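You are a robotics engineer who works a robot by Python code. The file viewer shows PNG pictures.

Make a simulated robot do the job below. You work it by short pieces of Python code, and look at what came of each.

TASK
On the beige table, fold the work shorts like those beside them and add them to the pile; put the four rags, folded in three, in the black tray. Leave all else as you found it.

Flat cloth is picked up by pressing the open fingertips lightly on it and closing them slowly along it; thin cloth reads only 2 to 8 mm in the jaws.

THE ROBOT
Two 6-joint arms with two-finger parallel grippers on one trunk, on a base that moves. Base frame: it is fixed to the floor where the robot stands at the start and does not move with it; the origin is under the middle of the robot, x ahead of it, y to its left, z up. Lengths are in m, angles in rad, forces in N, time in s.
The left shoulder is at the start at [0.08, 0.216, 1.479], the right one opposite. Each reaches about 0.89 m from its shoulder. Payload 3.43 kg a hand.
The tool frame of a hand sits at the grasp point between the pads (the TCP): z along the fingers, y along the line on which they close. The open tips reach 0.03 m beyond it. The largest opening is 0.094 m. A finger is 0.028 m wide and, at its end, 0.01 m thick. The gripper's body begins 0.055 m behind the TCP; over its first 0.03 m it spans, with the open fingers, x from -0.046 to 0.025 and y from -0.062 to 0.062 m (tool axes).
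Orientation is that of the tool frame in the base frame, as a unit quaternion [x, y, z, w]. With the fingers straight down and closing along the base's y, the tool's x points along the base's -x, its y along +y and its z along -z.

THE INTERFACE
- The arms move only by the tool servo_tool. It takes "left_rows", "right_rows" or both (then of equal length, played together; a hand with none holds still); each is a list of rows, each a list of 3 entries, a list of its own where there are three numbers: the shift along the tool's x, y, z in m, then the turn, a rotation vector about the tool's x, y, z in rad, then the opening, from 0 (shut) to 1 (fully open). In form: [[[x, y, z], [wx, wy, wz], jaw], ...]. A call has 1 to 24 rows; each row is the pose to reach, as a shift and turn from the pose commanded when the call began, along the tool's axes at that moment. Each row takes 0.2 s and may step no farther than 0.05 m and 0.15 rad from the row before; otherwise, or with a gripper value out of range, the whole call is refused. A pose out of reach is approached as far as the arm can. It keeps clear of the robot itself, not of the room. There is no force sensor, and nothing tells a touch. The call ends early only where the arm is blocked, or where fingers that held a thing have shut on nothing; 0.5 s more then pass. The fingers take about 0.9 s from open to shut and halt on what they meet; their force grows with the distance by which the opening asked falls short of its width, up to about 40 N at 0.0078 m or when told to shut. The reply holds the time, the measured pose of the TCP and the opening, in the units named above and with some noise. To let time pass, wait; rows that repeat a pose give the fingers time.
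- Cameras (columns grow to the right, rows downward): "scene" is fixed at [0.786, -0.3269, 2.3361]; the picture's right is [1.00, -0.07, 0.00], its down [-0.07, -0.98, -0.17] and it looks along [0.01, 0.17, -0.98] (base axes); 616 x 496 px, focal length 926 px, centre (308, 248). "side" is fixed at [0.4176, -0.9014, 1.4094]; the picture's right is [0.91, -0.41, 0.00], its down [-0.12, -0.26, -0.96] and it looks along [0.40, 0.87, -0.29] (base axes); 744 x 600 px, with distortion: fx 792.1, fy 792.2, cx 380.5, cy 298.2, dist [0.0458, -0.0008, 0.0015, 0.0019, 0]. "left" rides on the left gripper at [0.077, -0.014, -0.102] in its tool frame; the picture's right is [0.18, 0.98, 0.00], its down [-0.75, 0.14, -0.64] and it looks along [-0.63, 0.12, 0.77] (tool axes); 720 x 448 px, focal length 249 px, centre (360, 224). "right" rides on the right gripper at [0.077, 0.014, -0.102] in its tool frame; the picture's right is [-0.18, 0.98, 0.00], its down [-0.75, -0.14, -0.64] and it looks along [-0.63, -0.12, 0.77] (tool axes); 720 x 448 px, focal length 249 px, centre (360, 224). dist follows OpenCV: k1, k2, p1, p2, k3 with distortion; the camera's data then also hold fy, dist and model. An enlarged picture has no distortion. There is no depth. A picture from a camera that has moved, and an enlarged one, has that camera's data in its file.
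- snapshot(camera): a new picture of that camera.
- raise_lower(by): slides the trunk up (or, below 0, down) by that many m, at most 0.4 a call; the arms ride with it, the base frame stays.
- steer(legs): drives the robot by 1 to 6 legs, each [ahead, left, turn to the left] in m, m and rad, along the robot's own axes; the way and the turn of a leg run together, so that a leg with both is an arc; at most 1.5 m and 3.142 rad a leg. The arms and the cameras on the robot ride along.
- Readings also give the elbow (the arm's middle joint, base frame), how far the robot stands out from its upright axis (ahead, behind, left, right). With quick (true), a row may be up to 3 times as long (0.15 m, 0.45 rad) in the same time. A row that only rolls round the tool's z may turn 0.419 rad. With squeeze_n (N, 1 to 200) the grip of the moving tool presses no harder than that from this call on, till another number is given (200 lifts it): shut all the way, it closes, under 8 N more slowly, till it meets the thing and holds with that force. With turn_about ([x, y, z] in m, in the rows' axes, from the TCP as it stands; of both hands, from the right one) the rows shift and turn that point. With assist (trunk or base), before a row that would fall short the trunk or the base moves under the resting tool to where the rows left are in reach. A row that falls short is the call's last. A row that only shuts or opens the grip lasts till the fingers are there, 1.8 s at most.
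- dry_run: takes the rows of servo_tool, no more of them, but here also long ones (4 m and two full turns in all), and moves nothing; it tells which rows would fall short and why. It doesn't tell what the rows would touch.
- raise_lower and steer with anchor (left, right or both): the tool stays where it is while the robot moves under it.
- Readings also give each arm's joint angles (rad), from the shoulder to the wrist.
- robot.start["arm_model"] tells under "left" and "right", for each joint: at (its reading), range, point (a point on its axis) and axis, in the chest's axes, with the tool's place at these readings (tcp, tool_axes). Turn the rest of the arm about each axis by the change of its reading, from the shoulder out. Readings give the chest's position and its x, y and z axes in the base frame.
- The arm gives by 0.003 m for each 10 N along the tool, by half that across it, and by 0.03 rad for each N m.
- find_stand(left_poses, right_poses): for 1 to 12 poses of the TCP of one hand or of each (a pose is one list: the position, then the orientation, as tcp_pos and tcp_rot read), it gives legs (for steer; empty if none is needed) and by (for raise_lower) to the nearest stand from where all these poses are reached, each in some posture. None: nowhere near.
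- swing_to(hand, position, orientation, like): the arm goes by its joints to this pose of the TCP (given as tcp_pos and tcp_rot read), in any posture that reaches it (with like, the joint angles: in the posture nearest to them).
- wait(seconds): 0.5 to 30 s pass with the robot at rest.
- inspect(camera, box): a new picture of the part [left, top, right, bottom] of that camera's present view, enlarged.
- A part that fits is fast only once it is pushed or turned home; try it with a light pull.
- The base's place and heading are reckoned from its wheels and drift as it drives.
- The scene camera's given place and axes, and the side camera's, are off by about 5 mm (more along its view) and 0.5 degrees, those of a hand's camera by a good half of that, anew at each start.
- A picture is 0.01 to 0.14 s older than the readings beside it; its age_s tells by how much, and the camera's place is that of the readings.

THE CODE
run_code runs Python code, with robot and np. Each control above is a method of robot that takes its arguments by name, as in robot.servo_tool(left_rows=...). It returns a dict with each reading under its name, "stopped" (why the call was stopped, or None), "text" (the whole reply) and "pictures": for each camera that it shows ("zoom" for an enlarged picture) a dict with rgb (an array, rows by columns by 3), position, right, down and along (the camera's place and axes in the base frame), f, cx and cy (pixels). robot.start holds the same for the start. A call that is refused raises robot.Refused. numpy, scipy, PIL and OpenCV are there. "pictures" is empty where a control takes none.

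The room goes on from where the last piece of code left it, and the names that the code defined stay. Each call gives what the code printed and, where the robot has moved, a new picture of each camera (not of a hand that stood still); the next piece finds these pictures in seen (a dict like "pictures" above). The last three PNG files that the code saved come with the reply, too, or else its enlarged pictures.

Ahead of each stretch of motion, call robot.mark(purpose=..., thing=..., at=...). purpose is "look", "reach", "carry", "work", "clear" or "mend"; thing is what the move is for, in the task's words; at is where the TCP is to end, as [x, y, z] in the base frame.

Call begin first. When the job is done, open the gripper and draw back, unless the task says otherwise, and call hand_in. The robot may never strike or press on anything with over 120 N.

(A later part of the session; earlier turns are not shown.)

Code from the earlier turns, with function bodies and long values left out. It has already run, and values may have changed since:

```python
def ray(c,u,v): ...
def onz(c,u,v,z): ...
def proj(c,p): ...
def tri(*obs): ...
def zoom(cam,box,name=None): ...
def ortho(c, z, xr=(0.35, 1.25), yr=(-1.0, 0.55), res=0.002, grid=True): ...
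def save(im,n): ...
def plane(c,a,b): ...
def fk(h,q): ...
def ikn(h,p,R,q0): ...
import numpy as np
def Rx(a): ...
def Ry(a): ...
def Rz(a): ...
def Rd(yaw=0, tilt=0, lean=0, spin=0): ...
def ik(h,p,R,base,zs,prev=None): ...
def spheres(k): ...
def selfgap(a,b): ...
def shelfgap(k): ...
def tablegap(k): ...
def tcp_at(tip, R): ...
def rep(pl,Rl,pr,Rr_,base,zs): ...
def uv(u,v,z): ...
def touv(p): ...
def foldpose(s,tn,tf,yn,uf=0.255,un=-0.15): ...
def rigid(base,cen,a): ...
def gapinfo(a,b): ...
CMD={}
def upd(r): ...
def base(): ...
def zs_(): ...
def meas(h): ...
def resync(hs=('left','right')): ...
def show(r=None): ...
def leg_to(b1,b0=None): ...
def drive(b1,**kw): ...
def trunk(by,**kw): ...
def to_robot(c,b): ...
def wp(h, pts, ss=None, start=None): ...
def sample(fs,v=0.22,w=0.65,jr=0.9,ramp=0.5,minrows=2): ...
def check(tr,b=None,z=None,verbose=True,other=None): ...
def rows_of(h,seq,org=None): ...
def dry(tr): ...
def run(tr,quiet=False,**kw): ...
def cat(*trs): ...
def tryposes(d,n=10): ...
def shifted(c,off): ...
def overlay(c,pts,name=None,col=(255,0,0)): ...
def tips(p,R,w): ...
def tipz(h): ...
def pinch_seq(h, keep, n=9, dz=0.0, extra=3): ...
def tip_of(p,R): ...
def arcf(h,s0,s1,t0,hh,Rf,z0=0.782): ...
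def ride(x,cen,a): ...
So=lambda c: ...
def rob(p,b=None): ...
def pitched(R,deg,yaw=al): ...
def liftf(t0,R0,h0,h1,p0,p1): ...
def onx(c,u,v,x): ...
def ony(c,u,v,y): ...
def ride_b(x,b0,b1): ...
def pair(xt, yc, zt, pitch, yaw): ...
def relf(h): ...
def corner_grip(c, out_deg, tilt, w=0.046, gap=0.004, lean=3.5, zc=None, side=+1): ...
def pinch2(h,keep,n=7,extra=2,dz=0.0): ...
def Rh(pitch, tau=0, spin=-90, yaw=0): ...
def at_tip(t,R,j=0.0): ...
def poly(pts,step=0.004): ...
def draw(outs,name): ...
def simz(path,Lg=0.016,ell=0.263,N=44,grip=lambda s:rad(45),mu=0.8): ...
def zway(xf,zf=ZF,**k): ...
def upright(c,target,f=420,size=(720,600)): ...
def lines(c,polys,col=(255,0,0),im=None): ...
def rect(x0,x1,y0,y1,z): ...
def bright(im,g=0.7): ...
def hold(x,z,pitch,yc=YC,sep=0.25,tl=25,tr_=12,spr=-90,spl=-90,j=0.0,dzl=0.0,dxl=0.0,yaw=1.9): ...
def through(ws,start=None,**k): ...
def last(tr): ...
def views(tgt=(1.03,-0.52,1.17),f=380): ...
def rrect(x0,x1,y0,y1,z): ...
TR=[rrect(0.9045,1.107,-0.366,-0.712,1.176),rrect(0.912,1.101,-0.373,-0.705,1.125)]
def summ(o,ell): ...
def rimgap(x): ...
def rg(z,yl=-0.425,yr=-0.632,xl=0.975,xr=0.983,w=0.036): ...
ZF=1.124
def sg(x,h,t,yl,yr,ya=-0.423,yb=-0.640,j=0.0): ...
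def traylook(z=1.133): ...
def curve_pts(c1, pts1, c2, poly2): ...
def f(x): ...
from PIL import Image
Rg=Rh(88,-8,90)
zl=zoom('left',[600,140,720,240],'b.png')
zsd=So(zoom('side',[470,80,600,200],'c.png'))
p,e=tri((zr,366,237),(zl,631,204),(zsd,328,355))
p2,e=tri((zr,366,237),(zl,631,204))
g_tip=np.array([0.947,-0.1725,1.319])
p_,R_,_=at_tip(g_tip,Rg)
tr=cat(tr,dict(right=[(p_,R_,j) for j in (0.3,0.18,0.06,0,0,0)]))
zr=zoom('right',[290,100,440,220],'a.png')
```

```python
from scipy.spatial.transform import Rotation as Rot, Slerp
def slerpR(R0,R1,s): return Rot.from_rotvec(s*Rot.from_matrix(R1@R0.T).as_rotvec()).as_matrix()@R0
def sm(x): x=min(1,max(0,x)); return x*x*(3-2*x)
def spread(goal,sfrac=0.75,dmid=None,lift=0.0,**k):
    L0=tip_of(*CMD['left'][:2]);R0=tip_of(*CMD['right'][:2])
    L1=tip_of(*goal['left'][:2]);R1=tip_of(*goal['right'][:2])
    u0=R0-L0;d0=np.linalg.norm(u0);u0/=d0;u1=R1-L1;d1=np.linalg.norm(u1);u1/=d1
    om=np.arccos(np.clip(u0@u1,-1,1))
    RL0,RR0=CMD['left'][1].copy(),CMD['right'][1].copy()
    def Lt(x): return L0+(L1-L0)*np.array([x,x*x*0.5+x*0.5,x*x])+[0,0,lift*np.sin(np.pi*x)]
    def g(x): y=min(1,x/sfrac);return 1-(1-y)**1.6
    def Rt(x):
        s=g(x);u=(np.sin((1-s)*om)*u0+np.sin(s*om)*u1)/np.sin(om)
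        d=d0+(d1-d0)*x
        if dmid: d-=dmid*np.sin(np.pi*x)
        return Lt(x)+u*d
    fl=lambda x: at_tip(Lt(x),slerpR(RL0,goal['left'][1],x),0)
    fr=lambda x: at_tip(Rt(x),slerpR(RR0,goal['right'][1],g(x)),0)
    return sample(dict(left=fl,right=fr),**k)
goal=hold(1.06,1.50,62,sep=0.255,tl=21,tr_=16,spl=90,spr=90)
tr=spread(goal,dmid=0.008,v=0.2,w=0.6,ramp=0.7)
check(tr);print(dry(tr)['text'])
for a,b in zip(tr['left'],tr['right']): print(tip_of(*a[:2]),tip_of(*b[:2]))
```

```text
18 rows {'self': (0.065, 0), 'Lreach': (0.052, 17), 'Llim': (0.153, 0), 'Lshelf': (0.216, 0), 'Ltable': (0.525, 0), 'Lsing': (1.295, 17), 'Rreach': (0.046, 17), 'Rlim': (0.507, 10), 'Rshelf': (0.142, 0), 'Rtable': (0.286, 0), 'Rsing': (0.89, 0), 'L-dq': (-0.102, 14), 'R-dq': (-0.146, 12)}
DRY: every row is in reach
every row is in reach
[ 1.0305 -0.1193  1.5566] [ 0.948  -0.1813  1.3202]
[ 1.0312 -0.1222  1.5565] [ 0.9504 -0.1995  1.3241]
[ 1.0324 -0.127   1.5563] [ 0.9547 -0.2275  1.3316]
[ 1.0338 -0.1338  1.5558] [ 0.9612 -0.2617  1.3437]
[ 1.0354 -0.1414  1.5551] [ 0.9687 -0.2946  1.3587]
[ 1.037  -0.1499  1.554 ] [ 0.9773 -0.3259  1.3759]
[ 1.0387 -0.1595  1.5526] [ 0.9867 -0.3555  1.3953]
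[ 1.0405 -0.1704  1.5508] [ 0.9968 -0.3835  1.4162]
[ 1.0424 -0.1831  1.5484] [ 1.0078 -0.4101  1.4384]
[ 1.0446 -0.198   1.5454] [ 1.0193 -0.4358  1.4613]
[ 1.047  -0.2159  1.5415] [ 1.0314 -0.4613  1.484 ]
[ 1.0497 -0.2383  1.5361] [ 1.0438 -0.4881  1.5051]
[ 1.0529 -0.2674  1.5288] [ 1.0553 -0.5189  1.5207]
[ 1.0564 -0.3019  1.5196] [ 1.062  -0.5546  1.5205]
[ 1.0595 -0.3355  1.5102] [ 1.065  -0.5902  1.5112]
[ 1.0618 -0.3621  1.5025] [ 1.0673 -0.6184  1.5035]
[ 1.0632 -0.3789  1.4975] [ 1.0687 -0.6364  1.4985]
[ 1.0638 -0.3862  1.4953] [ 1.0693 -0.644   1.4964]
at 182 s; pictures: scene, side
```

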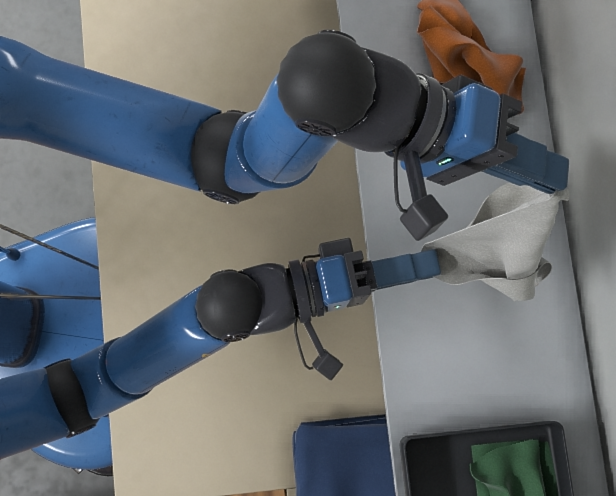

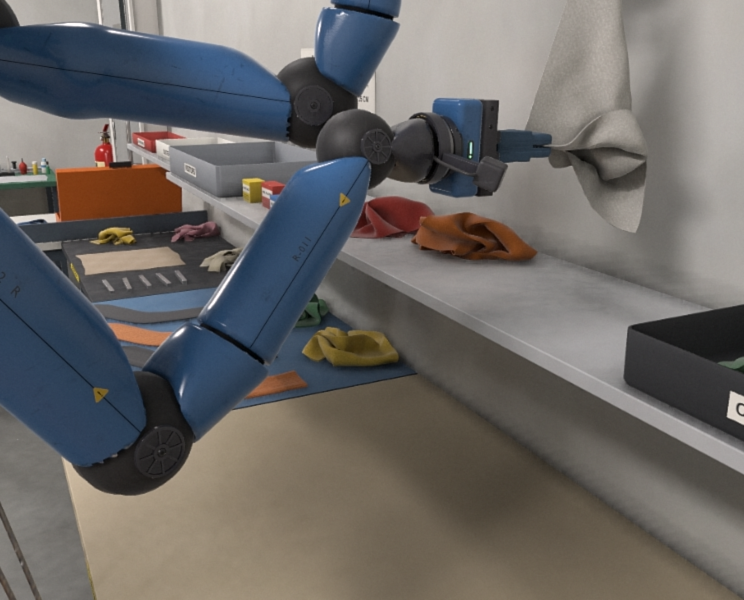

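```python
def tp(x): return np.array(x[0])+0.03*np.array(x[1])[:,2]
def spread(goal,sfrac=0.75,dmid=None,lift=0.0,**k):
    L0=tp(CMD['left']);R0=tp(CMD['right'])
    L1=tp(goal['left']);R1=tp(goal['right'])
    u0=R0-L0;d0=np.linalg.norm(u0);u0/=d0;u1=R1-L1;d1=np.linalg.norm(u1);u1/=d1
    om=np.arccos(np.clip(u0@u1,-1,1))
    RL0,RR0=CMD['left'][1].copy(),CMD['right'][1].copy()
    def Lt(x): return L0+(L1-L0)*np.array([x,x*x*0.5+x*0.5,x*x])+[0,0,lift*np.sin(np.pi*x)]
    def g(x): y=min(1,x/sfrac);return 1-(1-y)**1.6
    def Rt(x):
        s=g(x);u=(np.sin((1-s)*om)*u0+np.sin(s*om)*u1)/np.sin(om)
        d=d0+(d1-d0)*x
        if dmid: d-=dmid*np.sin(np.pi*x)
        return Lt(x)+u*d
    fl=lambda x: at_tip(Lt(x),slerpR(RL0,goal['left'][1],x),0)
    fr=lambda x: at_tip(Rt(x),slerpR(RR0,goal['right'][1],g(x)),0)
    return sample(dict(left=fl,right=fr),**k)
goal=hold(1.06,1.50,62,sep=0.255,tl=21,tr_=16,spl=90,spr=90)
tr=spread(goal,dmid=0.008,v=0.18,w=0.6,ramp=0.8)
check(tr)
print([round(float(np.linalg.norm(tp(a)-tp(b))),3) for a,b in zip(tr['left'],tr['right'])], tp(tr['left'][0]),tp(tr['left'][-1]),tp(tr['right'][-1]))
if 'every row' in dry(tr)['text']:
    robot.mark(purpose="carry",thing="white rag",at=[float(v) for v in goal['right'][0]])
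    r=run(tr)
```

```text
20 rows {'self': (0.056, 0), 'Lreach': (0.046, 19), 'Llim': (0.155, 0), 'Lshelf': (0.219, 0), 'Ltable': (0.527, 1), 'Lsing': (1.276, 19), 'Rreach': (0.043, 19), 'Rlim': (0.507, 12), 'Rshelf': (0.142, 0), 'Rtable': (0.286, 0), 'Rsing': (0.886, 0), 'L-dq': (-0.099, 16), 'R-dq': (-0.135, 13)}
[0.255, 0.255, 0.254, 0.253, 0.252, 0.251, 0.25, 0.249, 0.249, 0.248, 0.248, 0.247, 0.247, 0.248, 0.249, 0.251, 0.252, 0.254, 0.255, 0.255] [ 1.0252 -0.141   1.56  ] [ 1.0558 -0.4126  1.5   ] [ 1.0642 -0.6674  1.5   ]
DRY: every row is in reach
t 186.7 base [ 0.2714 -0.1253 -0.217 ] zs 1.429 | L [ 1.0313 -0.4016  1.5121] err(mm) [ 0.6  1.  -1. ] 0.5deg w 0.0018 | R [ 1.0386 -0.6591  1.5131] err(mm) [ 0.1  0.9 -0.4] 0.3deg w 0.0021
at 187 s; pictures: scene, right, left, side
```

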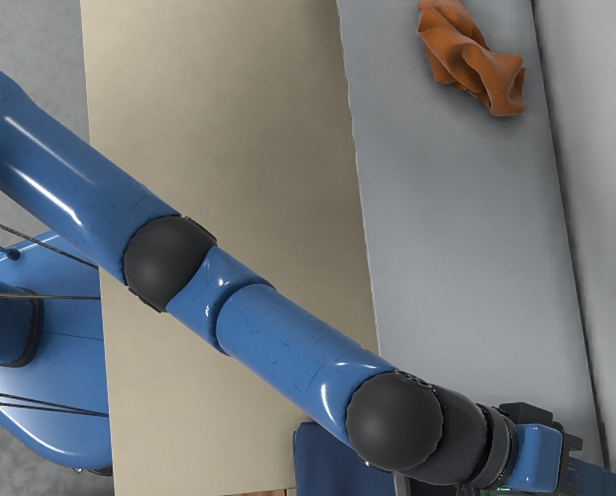

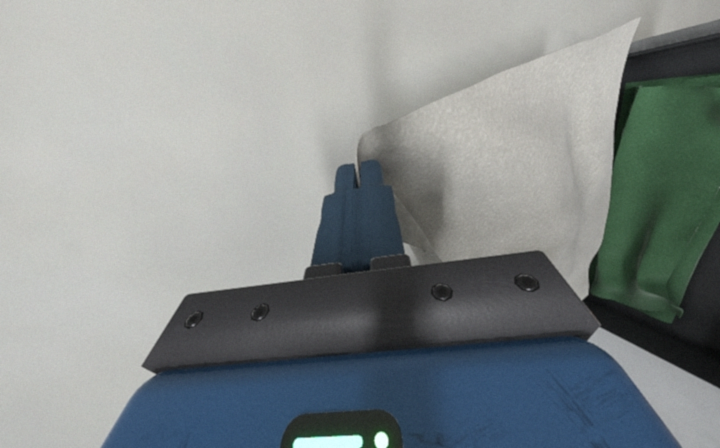

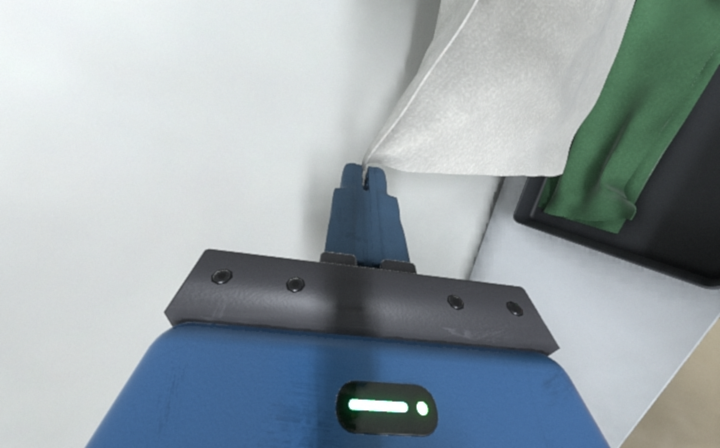

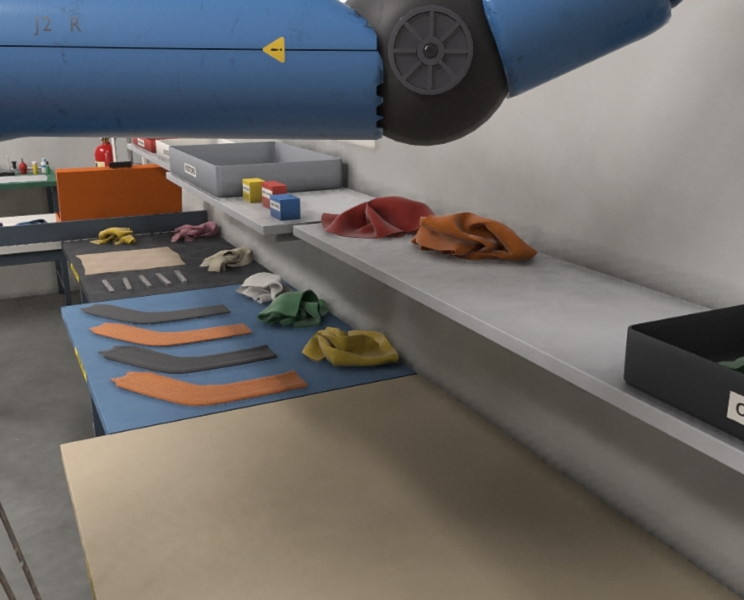

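```python
l=robot.snapshot(camera='left')['pictures']['left'];r_=robot.snapshot(camera='right')['pictures']['right']
vl=upright(l,(1.07,-0.48,1.33),f=330);vr=upright(r_,(1.07,-0.6,1.33),f=330)
save(lines(vl,TR),'a.png');save(lines(vr,TR),'b.png')
zl=zoom('left',[480,0,720,240]);zr=zoom('right',[480,0,720,330])
print(tp(meas('left')),tp(meas('right')))
```

```text
[ 1.0564 -0.4113  1.4988] [ 1.0643 -0.6667  1.4996]
at 187 s; pictures: a.png, b.png
```

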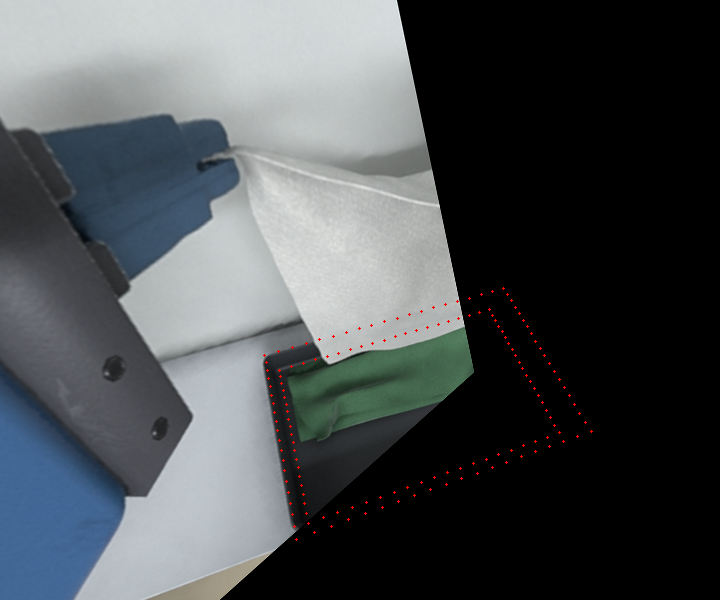

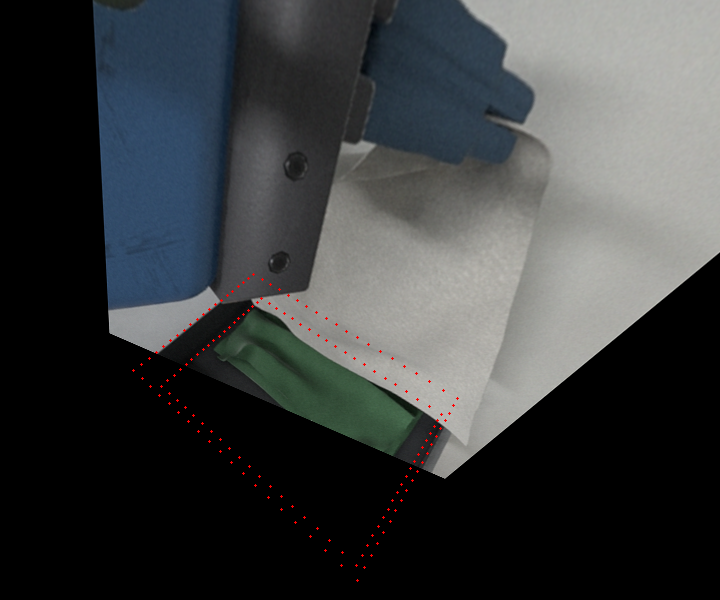

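```python
save(zl['rgb'],'a.png') if False else Image.fromarray(zl['rgb']).save('a.png');Image.fromarray(zr['rgb']).save('b.png')
print(tri((l,563,175),(r_,588,298)))
print(curve_pts(l,[(563,175),(572,140),(585,118),(600,90),(615,55),(628,20)],r_,[(588,298),(594,262),(603,240),(610,200),(612,160),(617,110),(627,60),(640,18)]))
for x in (1.05,1.06,1.07,1.08): print(onx(r_,640,18,x))
```

```text
(array([ 1.0498, -0.4395,  1.2206]), [0.0037, 0.0037])
[[ 1.1289 -0.4377  0.9969  0.    ]
 [ 1.1635 -0.5069  0.9322  0.0001]
 [ 1.1215 -0.5319  1.0398  0.0001]
 [ 1.0945 -0.5564  1.1116  0.    ]
 [ 1.0839 -0.5867  1.1473  0.0001]
 [ 1.0821 -0.617   1.1616  0.    ]]
[ 1.05   -0.7343  1.2531]
[ 1.06   -0.7364  1.2283]
[ 1.07   -0.7385  1.2035]
[ 1.08   -0.7406  1.1787]
at 187 s; pictures: a.png, b.png
```

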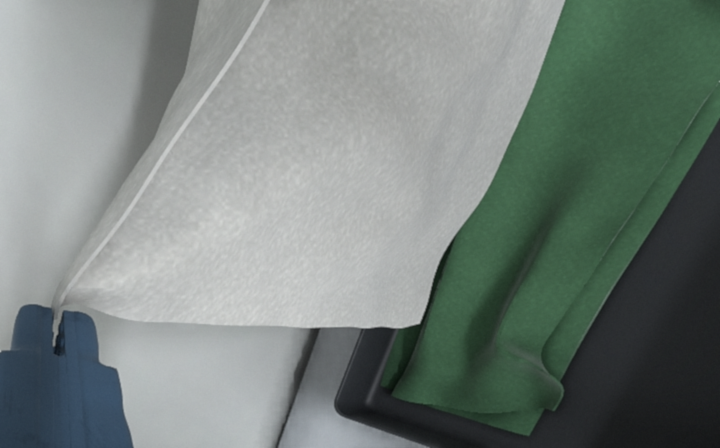

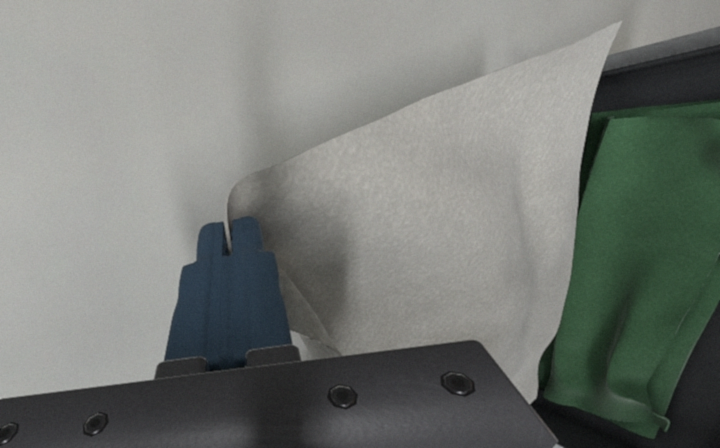

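```python
robot.wait(seconds=1.5)
l=robot.snapshot(camera='left')['pictures']['left'];r_=robot.snapshot(camera='right')['pictures']['right']
Image.fromarray(l['rgb']).save('a.png');Image.fromarray(r_['rgb']).save('b.png')
zr=zoom('right',[540,230,660,330],'c.png')
```

```text
at 189 s; pictures: scene, side, a.png, b.png, c.png
```

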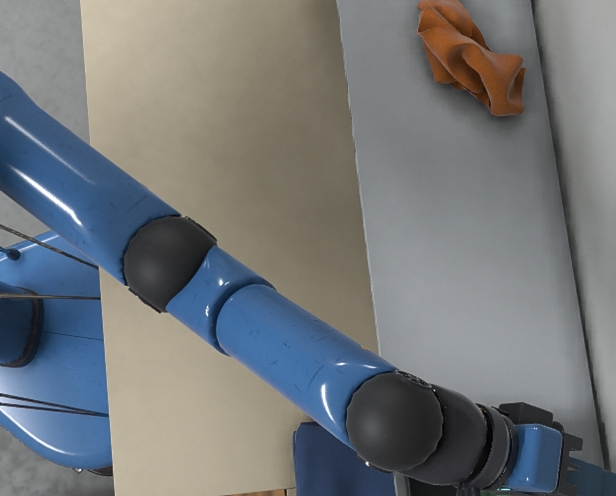

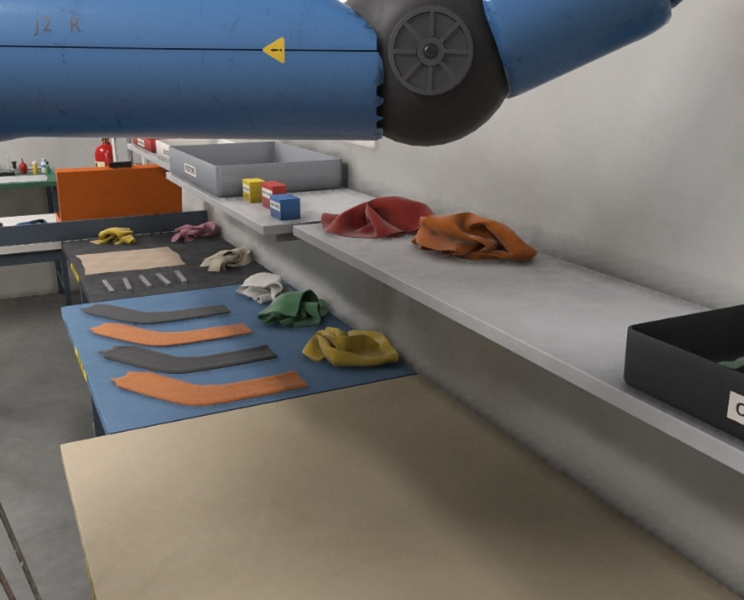

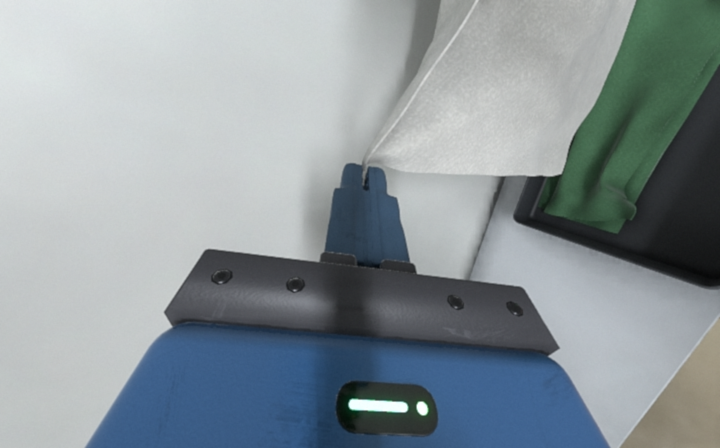

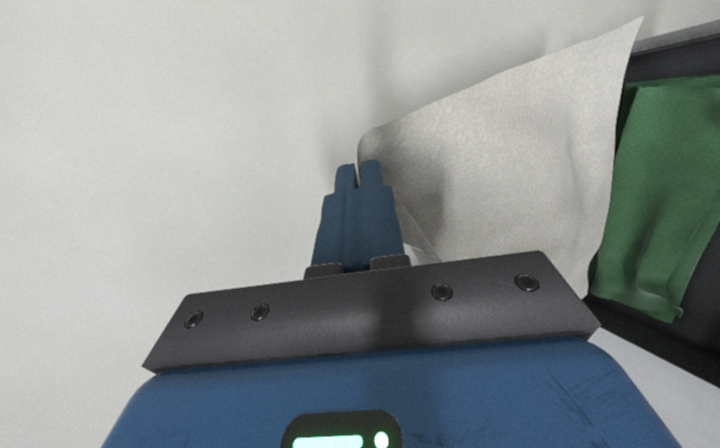

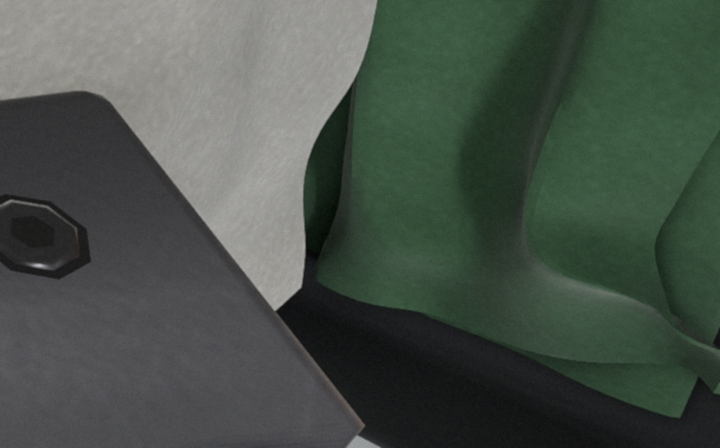

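```python
zl=zoom('left',[520,130,620,210],'a.png')
zr3=zoom('right',[340,100,460,280],'b.png')
zl3=zoom('left',[340,0,520,200],'c.png')
print(tri((l,562.5,175.5),(zr,302,288)))
for x in (1.04,1.05,1.06,1.07): print(x,onx(l,562.5,175.5,x),onx(r_,643,16,x))
print(l['position'],r_['position'])
```

```text
(array([ 1.0534, -0.4389,  1.2131]), [0.0029, 0.0029])
1.04 [ 1.04   -0.4395  1.2619] [ 1.04   -0.7334  1.2741]
1.05 [ 1.05   -0.4392  1.2322] [ 1.05   -0.7355  1.249 ]
1.06 [ 1.06   -0.4389  1.2025] [ 1.06   -0.7377  1.2239]
1.07 [ 1.07   -0.4386  1.1728] [ 1.07   -0.7399  1.1988]
[ 0.9319 -0.4428  1.5828] [ 0.9278 -0.7089  1.556 ]
at 189 s; pictures: a.png, b.png, c.png
```

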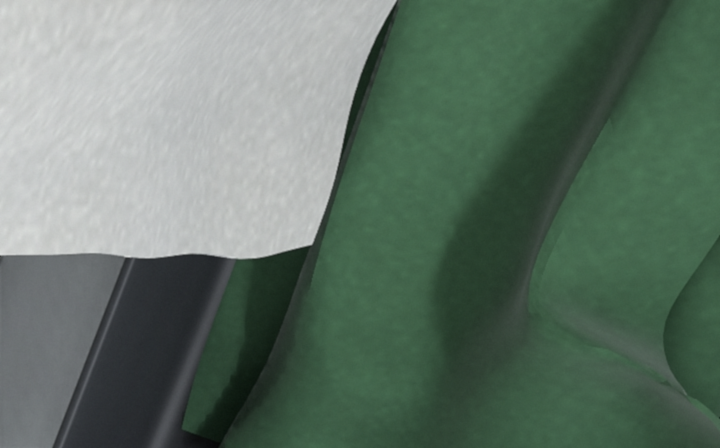

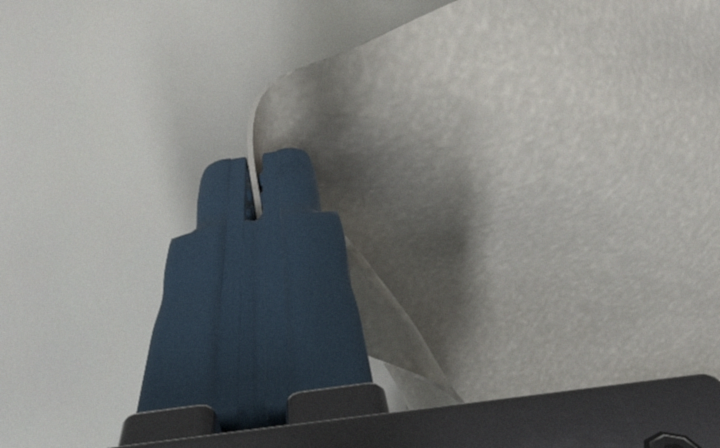

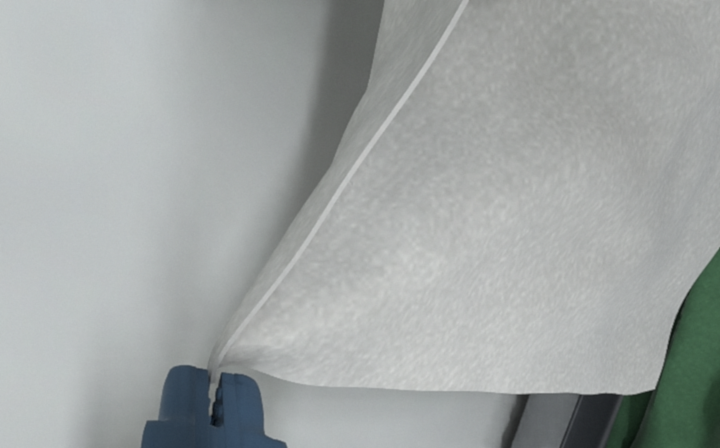

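```python
import inspect as _i
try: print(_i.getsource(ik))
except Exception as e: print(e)
def margins(hd):
    tr_=dict(left=[hd['left']]*2,right=[hd['right']]*2)
    o=check(tr_,verbose=False)
    return o
h0=ZF+0.012
for sep in (0.278,):
  for trr in (0,5,10,16):
    for (x,z,pt) in [(1.094,h0+0.285,62),(1.003,h0+0.182,60),(1.101,h0+0.073,60),(1.101,h0+0.073,66),(1.061,h0+0.05,50),(1.03,h0+0.04,39)]:
        hd=hold(x,z,pt,sep=sep,tl=21,tr_=trr,spl=90,spr=90)
        o=margins(hd)
        print(trr,x,round(z,3),pt,'reach',o['Lreach'][0],o['Rreach'][0],'rim',round(rimgap(hd['left']),3),round(rimgap(hd['right']),3),'self',o['self'][0])
```

```text
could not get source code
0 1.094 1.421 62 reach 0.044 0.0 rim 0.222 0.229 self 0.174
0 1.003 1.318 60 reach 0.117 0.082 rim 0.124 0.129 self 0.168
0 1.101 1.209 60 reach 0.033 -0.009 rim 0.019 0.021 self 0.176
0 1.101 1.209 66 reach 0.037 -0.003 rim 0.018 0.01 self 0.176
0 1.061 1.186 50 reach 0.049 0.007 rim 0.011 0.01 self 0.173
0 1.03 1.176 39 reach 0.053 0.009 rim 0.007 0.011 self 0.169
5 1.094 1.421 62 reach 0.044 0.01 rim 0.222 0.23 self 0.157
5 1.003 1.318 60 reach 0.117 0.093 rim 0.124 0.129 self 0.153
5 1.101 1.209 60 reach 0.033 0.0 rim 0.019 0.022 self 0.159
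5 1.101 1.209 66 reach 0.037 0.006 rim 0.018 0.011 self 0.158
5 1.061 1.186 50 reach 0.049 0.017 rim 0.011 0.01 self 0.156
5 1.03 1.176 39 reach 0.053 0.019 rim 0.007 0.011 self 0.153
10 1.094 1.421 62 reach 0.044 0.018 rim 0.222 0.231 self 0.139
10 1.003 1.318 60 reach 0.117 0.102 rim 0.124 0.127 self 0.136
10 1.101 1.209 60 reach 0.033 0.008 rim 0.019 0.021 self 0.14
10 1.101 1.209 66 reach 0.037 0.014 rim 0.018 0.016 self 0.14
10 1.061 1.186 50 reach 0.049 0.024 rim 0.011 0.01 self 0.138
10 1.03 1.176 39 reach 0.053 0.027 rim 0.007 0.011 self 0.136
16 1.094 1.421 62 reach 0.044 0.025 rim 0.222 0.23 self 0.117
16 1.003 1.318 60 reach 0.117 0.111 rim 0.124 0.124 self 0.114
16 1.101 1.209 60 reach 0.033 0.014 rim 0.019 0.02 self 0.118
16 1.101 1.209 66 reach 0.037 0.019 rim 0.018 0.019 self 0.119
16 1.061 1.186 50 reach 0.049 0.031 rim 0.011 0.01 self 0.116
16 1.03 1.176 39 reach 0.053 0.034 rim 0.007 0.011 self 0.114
at 189 s; pictures: none, as the robot has not moved
```

```python
goal=hold(1.078,1.48,62,sep=0.277,tl=21,tr_=2,spl=90,spr=90)
tr=through([goal],v=0.06,w=0.3,ramp=0.5)
check(tr)
robot.mark(purpose="work",thing="white rag",at=[float(v) for v in goal['right'][0]])
r=run(tr)
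```

```text
7 rows {'self': (0.101, 0), 'Lreach': (0.044, 6), 'Llim': (0.733, 0), 'Lshelf': (0.28, 6), 'Ltable': (0.559, 6), 'Lsing': (1.233, 6), 'Rreach': (0.007, 6), 'Rlim': (0.47, 6), 'Rshelf': (0.328, 0), 'Rtable': (0.576, 0), 'Rsing': (1.109, 6), 'L-dq': (-0.009, 3), 'R-dq': (-0.097, 4)}
t 191.1 base [ 0.2714 -0.1253 -0.217 ] zs 1.429 | L [ 1.0488 -0.3911  1.4918] err(mm) [ 0.5  0.6 -1.3] 0.6deg w 0.0018 | R [ 1.0562 -0.6781  1.4931] err(mm) [ 0.1  0.2 -1. ] 0.2deg w 0.0021
at 191 s; pictures: scene, right, left, side
```

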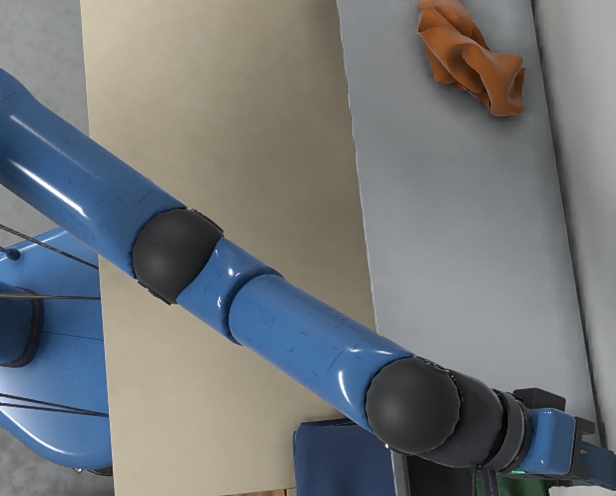

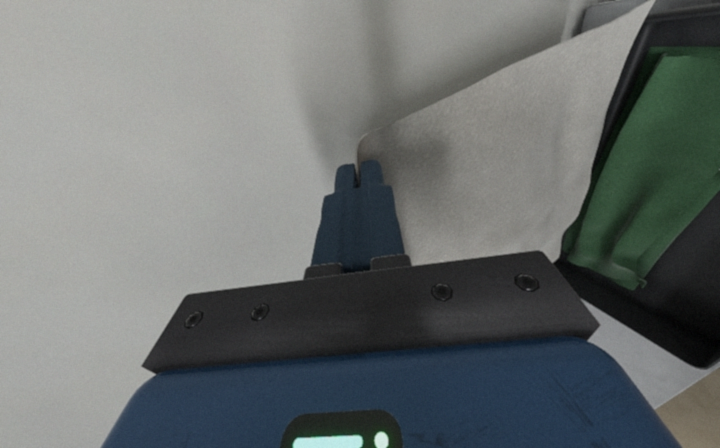

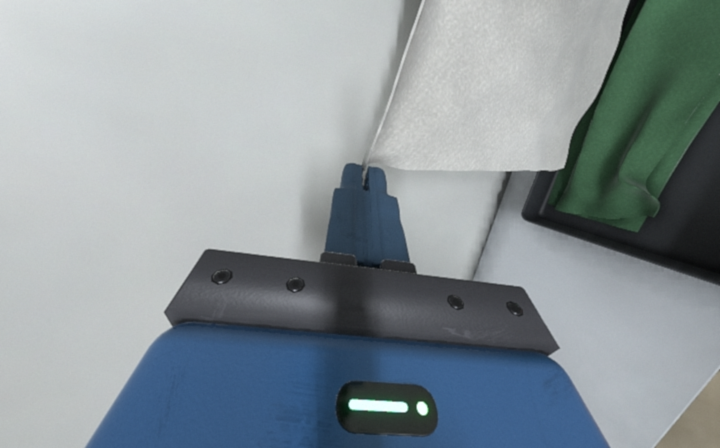

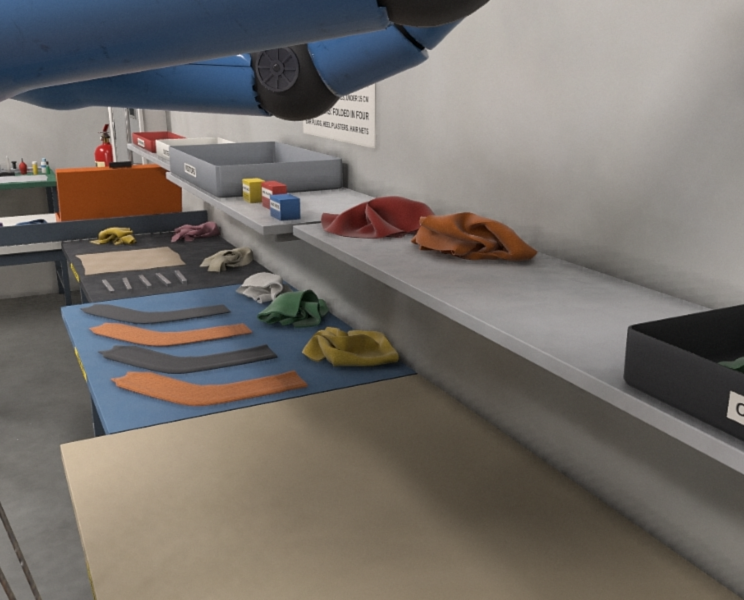

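```python
l=robot.snapshot(camera='left')['pictures']['left'];r_=robot.snapshot(camera='right')['pictures']['right']
zl=zoom('left',[520,100,660,200],'a.png');zr=zoom('right',[520,190,640,290],'b.png');zr4=zoom('right',[560,0,720,100],'c.png')
for x in (1.06,1.07,1.08,1.09,1.10): print(x,onx(l,565,169,x),onx(r_,657,-1,x))
```

```text
1.06 [ 1.06   -0.4349  1.2364] [ 1.06   -0.7328  1.2633]
1.07 [ 1.07   -0.4352  1.2068] [ 1.07   -0.7306  1.2369]
1.08 [ 1.08   -0.4355  1.1772] [ 1.08   -0.7284  1.2104]
1.09 [ 1.09   -0.4358  1.1477] [ 1.09   -0.7263  1.184 ]
1.1 [ 1.1    -0.4361  1.1181] [ 1.1    -0.7241  1.1576]
at 191 s; pictures: a.png, b.png, c.png
```

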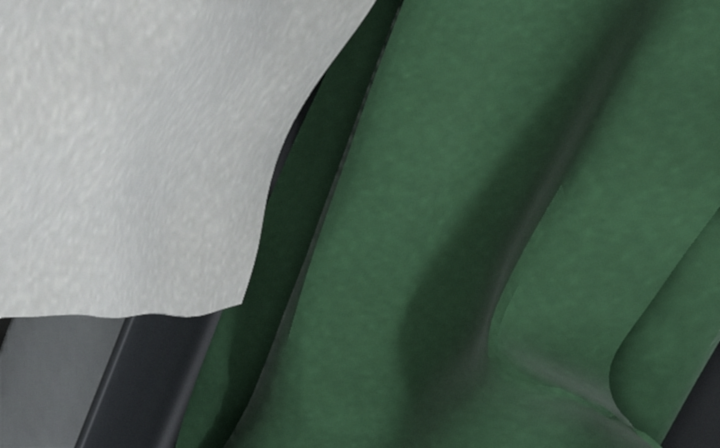

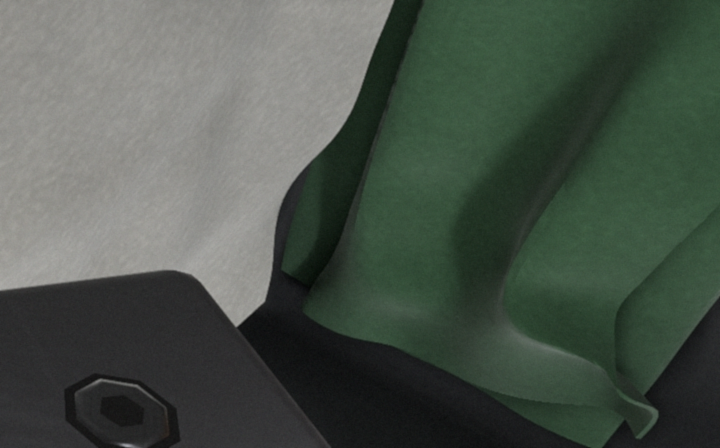

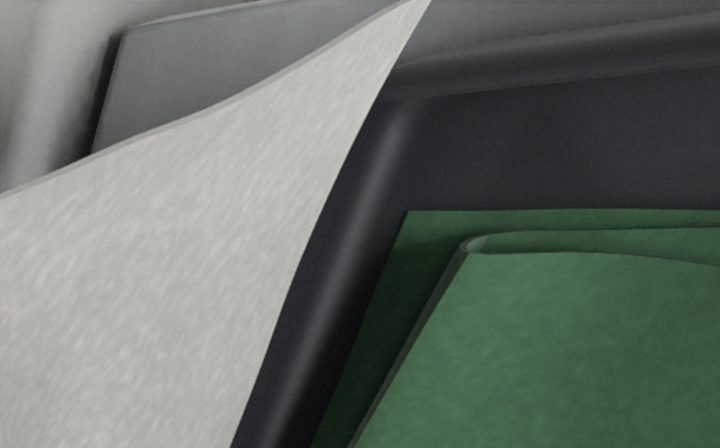

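```python
print(tri((zl,242,304),(zr,266,301)))
print('bump',tri((zl,275,165),(zr,283,190)))
for x in (1.07,1.075,1.08,1.085,1.09): print(x,onx(zr4,435,-8,x))
print(tp(meas('left')),tp(meas('right')))
# side edges
print('left edge', [onx(l,u,v,1.078).round(3) for u,v in [(380,166),(400,170),(450,169),(500,170),(540,170),(565,168)]])
print('right edge',[onx(r_,u,v,1.088).round(3) for u,v in [(365,136),(400,119),(450,97),(500,70),(550,47),(600,27),(657,-1)]])
```

```text
(array([ 1.072 , -0.4364,  1.1952]), [0.0035, 0.0035])
bump (array([ 1.0834, -0.472 ,  1.1853]), [0.0027, 0.0027])
1.07 [ 1.07   -0.7312  1.2383]
1.075 [ 1.075  -0.7301  1.2251]
1.08 [ 1.08   -0.7291  1.212 ]
1.085 [ 1.085  -0.728   1.1988]
1.09 [ 1.09   -0.7269  1.1857]
[ 1.0738 -0.4008  1.4785] [ 1.0827 -0.6784  1.479 ]
left edge [array([ 1.078, -0.413,  1.464]), array([ 1.078, -0.412,  1.446]), array([ 1.078, -0.417,  1.396]), array([ 1.078, -0.422,  1.325]), array([ 1.078, -0.429,  1.247]), array([ 1.078, -0.437,  1.185])]
right edge [array([ 1.088, -0.703,  1.468]), array([ 1.088, -0.705,  1.444]), array([ 1.088, -0.708,  1.405]), array([ 1.088, -0.714,  1.363]), array([ 1.088, -0.717,  1.316]), array([ 1.088, -0.72 ,  1.26 ]), array([ 1.088, -0.727,  1.189])]
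at 191 s; pictures: none, as the robot has not moved
```

```python
goal=hold(1.084,1.452,62,yc=-0.531,sep=0.276,tl=13,tr_=5,spl=90,spr=90,dzl=0.022)
tr=through([goal],v=0.06,w=0.3,ramp=0.5)
check(tr)
h0=ZF+0.012
for (x,z,pt,yc) in [(1.098,h0+0.053,62,-0.535),(1.058,h0+0.036,50,-0.538),(1.03,h0+0.03,39,-0.538)]:
    hd=hold(x,z,pt,yc=yc,sep=0.272,tl=13,tr_=12,spl=90,spr=90,dzl=0.02 if x>1.09 else 0.012)
    o=margins(hd);print(x,'reach',o['Lreach'][0],o['Rreach'][0],'rim',round(rimgap(hd['left']),3),round(rimgap(hd['right']),3))
r=run(tr)
l=robot.snapshot(camera='left')['pictures']['left'];r_=robot.snapshot(camera='right')['pictures']['right']
zl=zoom('left',[520,100,660,200],'a.png');zr=zoom('right',[520,190,640,290],'b.png');zr4=zoom('right',[560,0,720,100],'c.png')
```

```text
6 rows {'self': (0.139, 5), 'Lreach': (0.031, 5), 'Llim': (0.745, 5), 'Lshelf': (0.281, 0), 'Ltable': (0.56, 0), 'Lsing': (1.234, 0), 'Rreach': (0.008, 0), 'Rlim': (0.488, 0), 'Rshelf': (0.319, 5), 'Rtable': (0.589, 5), 'Rsing': (1.112, 0), 'L-dq': (-0.042, 2), 'R-dq': (-0.045, 2)}
1.098 reach 0.025 0.015 rim 0.017 0.011
1.058 reach 0.036 0.03 rim 0.013 0.015
1.03 reach 0.038 0.031 rim 0.013 0.016
t 193.0 base [ 0.2714 -0.1254 -0.217 ] zs 1.429 | L [ 1.0533 -0.3863  1.4865] err(mm) [-0.1  0.9 -1.2] 0.4deg w 0.0018 | R [ 1.0628 -0.6671  1.4657] err(mm) [ 0.7  0.1 -0.3] 0.3deg w 0.0021
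at 194 s; pictures: scene, right, left, side, a.png, b.png, c.png
```

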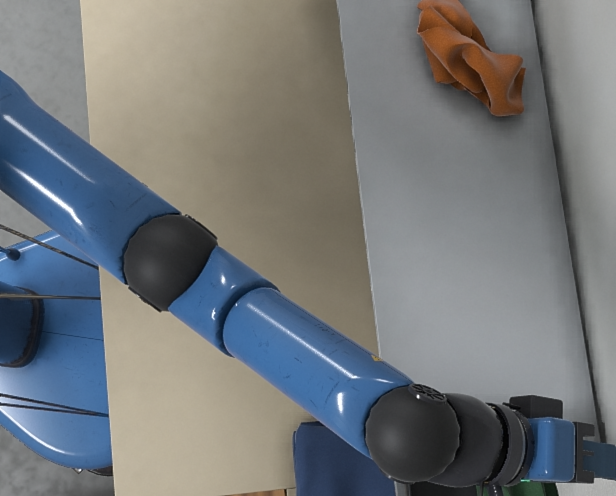

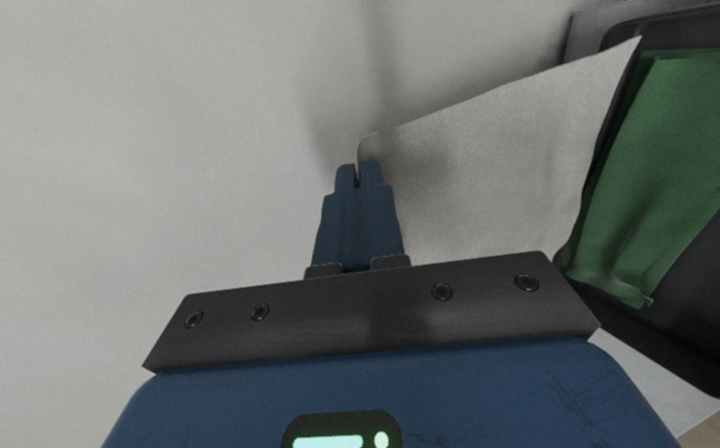

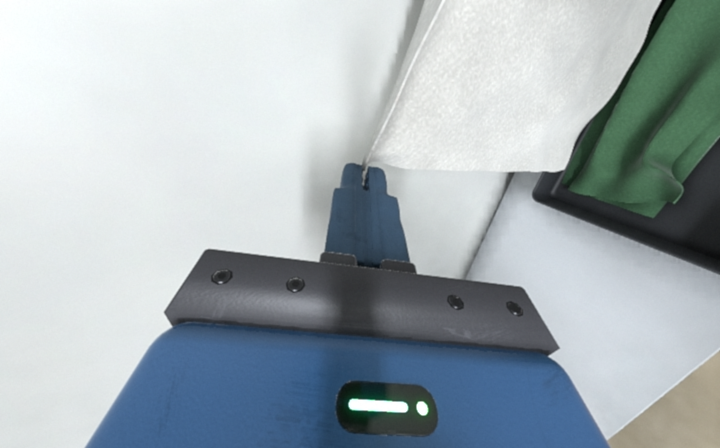

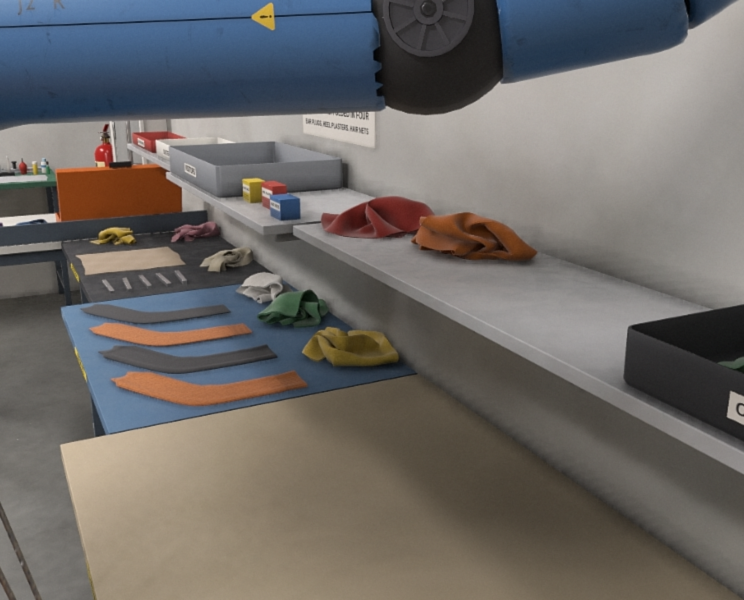

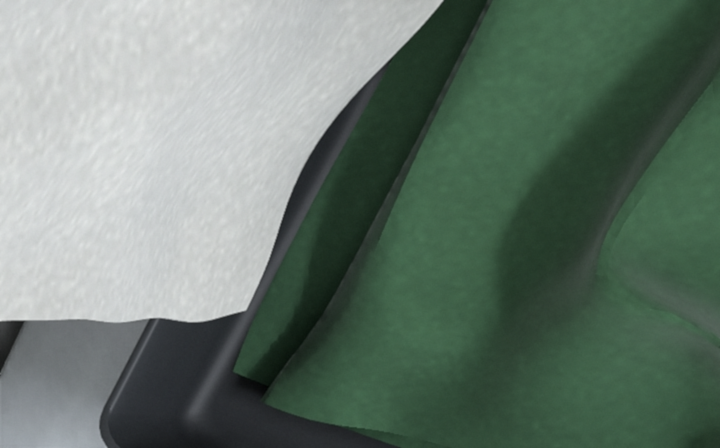

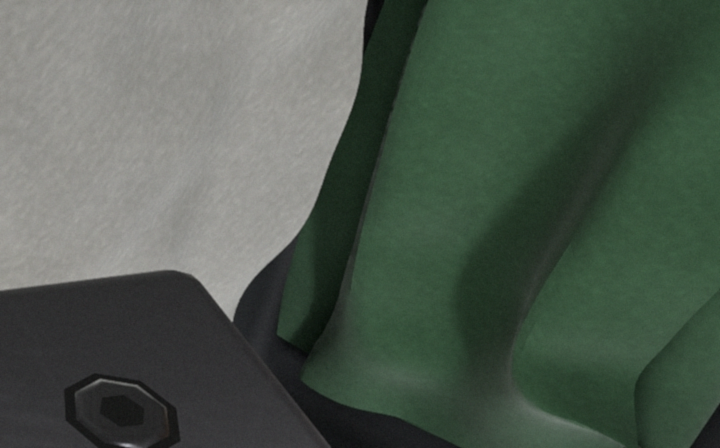

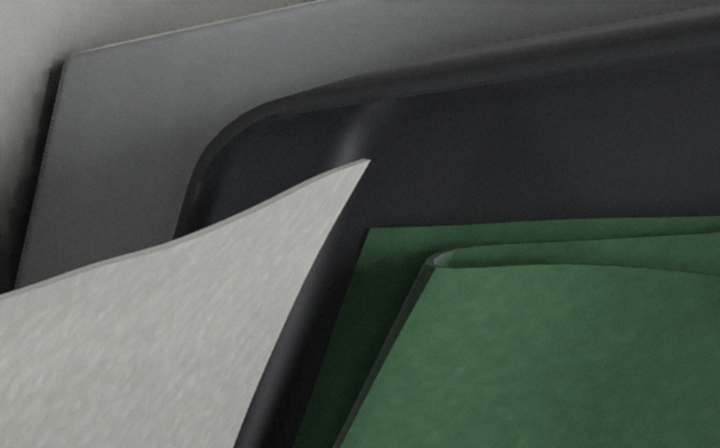

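```python
for z in (1.175,1.187,1.2): print(z,'L',onz(zl,247,311,z),'bump',onz(zl,300,175,z),'R',onz(zr4,369,160,z))
print('green BL corner',onz(zl,235,372,1.126),onz(zr,277,335,1.126),'BR',onz(zr4,370,228,1.126))
print('green far fold L',tri((zl,266,404),(zr,303,380)),'R',onz(zr4,430,262,1.135))
print('rim R corner',onz(zr4,270,110,1.177),onz(zr4,200,180,1.177))
print('white bottom edge', [onz(r_,u,v,1.187).round(3) for u,v in [(625,70),(610,105),(600,140),(585,180),(581,205),(572,240),(558,258)]])
```

```text
1.175 L [ 1.0871 -0.407   1.175 ] bump [ 1.0932 -0.442   1.175 ] R [ 1.0863 -0.7008  1.175 ]
1.187 L [ 1.0831 -0.4081  1.187 ] bump [ 1.089 -0.442  1.187] R [ 1.0817 -0.7022  1.187 ]
1.2 L [ 1.0787 -0.4093  1.2   ] bump [ 1.0844 -0.4421  1.2   ] R [ 1.0768 -0.7037  1.2   ]
green BL corner [ 1.0974 -0.3847  1.126 ] [ 1.0907 -0.3895  1.126 ] BR [ 1.1    -0.6827  1.126 ]
green far fold L (array([ 1.0805, -0.3798,  1.1304]), [0.0035, 0.0035]) R [ 1.0847 -0.6775  1.135 ]
rim R corner [ 1.1036 -0.7105  1.177 ] [ 1.1114 -0.7001  1.177 ]
white bottom edge [array([ 1.084, -0.678,  1.187]), array([ 1.085, -0.65 ,  1.187]), array([ 1.082, -0.617,  1.187]), array([ 1.081, -0.572,  1.187]), array([ 1.076, -0.542,  1.187]), array([ 1.07 , -0.491,  1.187]), array([ 1.077, -0.454,  1.187])]
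at 194 s; pictures: none, as the robot has not moved
```

```python
h0=1.134;xf=1.092;DZ=0.021
def hw(dx,h,pt,yc,trr,dz=DZ,sep=0.276,tl=13,j=0.0): return hold(xf+dx,h0+h-dz,pt,yc=yc,sep=sep,tl=tl,tr_=trr,spl=90,spr=90,dzl=dz,j=j)
ws=[hw(-0.002,0.312,62,-0.523,6),hw(-0.001,0.284,62,-0.522,6),hw(-0.016,0.262,62,-0.522,6),hw(-0.095,0.182,60,-0.525,6)]
tr=through(ws,v=0.075,w=0.4,ramp=0.5)
check(tr)
for a in tr['left']: print(tp(a))
if 'every row' in dry(tr)['text']:
    robot.mark(purpose="work",thing="white rag",at=[float(v) for v in ws[-1]['right'][0]])
    r=run(tr)
```

```text
16 rows {'self': (0.133, 14), 'Lreach': (0.033, 0), 'Llim': (0.643, 15), 'Lshelf': (0.185, 15), 'Ltable': (0.406, 15), 'Lsing': (1.208, 4), 'Rreach': (0.019, 0), 'Rlim': (0.653, 0), 'Rshelf': (0.164, 15), 'Rtable': (0.401, 15), 'Rsing': (1.079, 4), 'L-dq': (-0.065, 6), 'R-dq': (-0.085, 6)}
[ 1.0806 -0.3915  1.4703]
[ 1.083  -0.3882  1.4613]
[ 1.0853 -0.3852  1.4479]
[ 1.0861 -0.3844  1.4339]
[ 1.0864 -0.3841  1.4198]
[ 1.0814 -0.3841  1.4071]
[ 1.0719 -0.3841  1.3966]
[ 1.063  -0.3841  1.3855]
[ 1.0539 -0.3843  1.3746]
[ 1.0444 -0.3846  1.364 ]
[ 1.0347 -0.3849  1.3536]
[ 1.0246 -0.3853  1.3436]
[ 1.0142 -0.3859  1.334 ]
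[ 1.0036 -0.3864  1.3248]
[ 0.9958 -0.3869  1.3186]
[ 0.9924 -0.3871  1.316 ]
DRY: every row is in reach
t 197.1 base [ 0.2714 -0.1254 -0.217 ] zs 1.429 | L [ 0.9664 -0.3806  1.3298] err(mm) [-0.5  0.6 -0.8] 0.2deg w 0.0018 | R [ 0.9759 -0.6604  1.3092] err(mm) [ 0.3  0.2 -0.7] 0.3deg w 0.0021
at 197 s; pictures: scene, right, left, side
```

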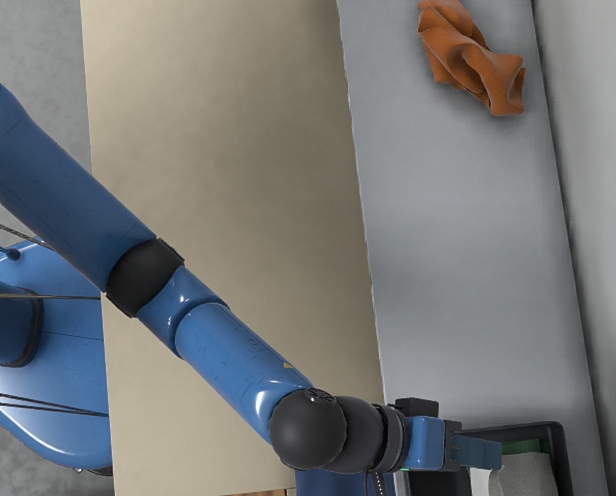

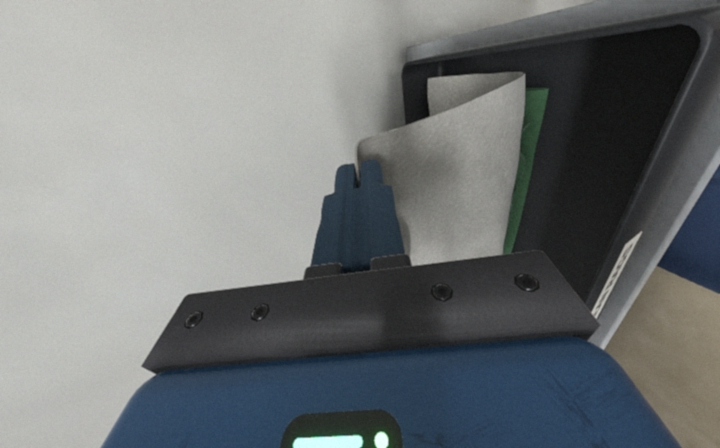

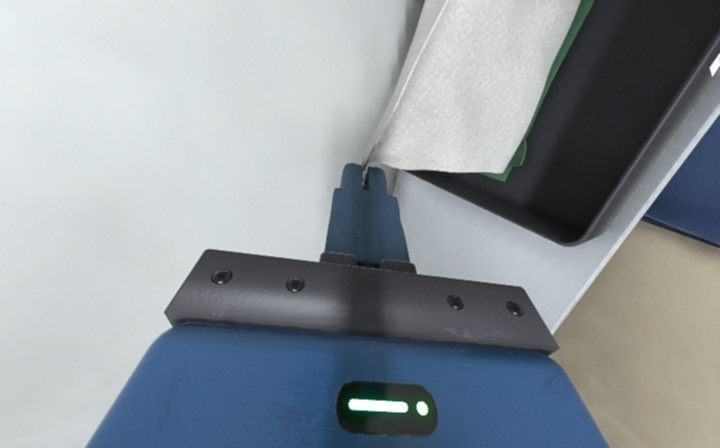

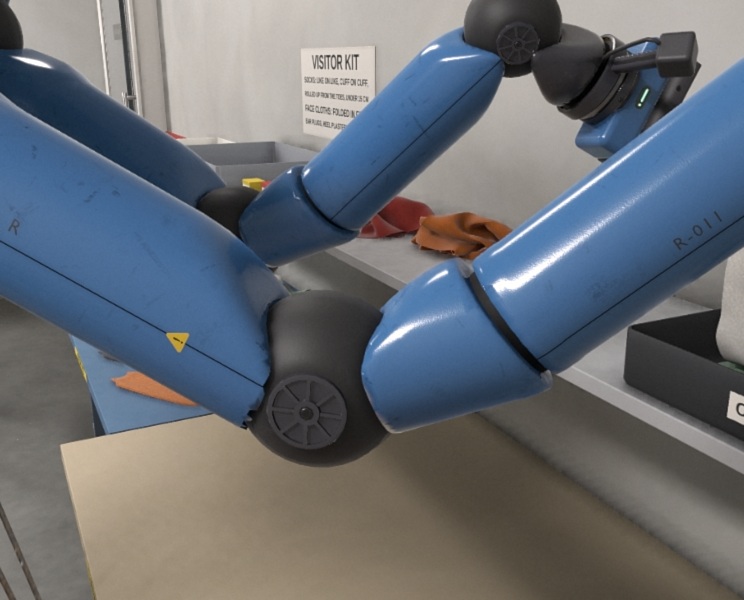

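```python
zr=zoom('right',[400,40,580,160],'a.png');zl=zoom('left',[440,90,600,200],'b.png');zs=So(zoom('scene',[450,416,570,496],'c.png'))
```

```text
at 198 s; pictures: a.png, b.png, c.png
```

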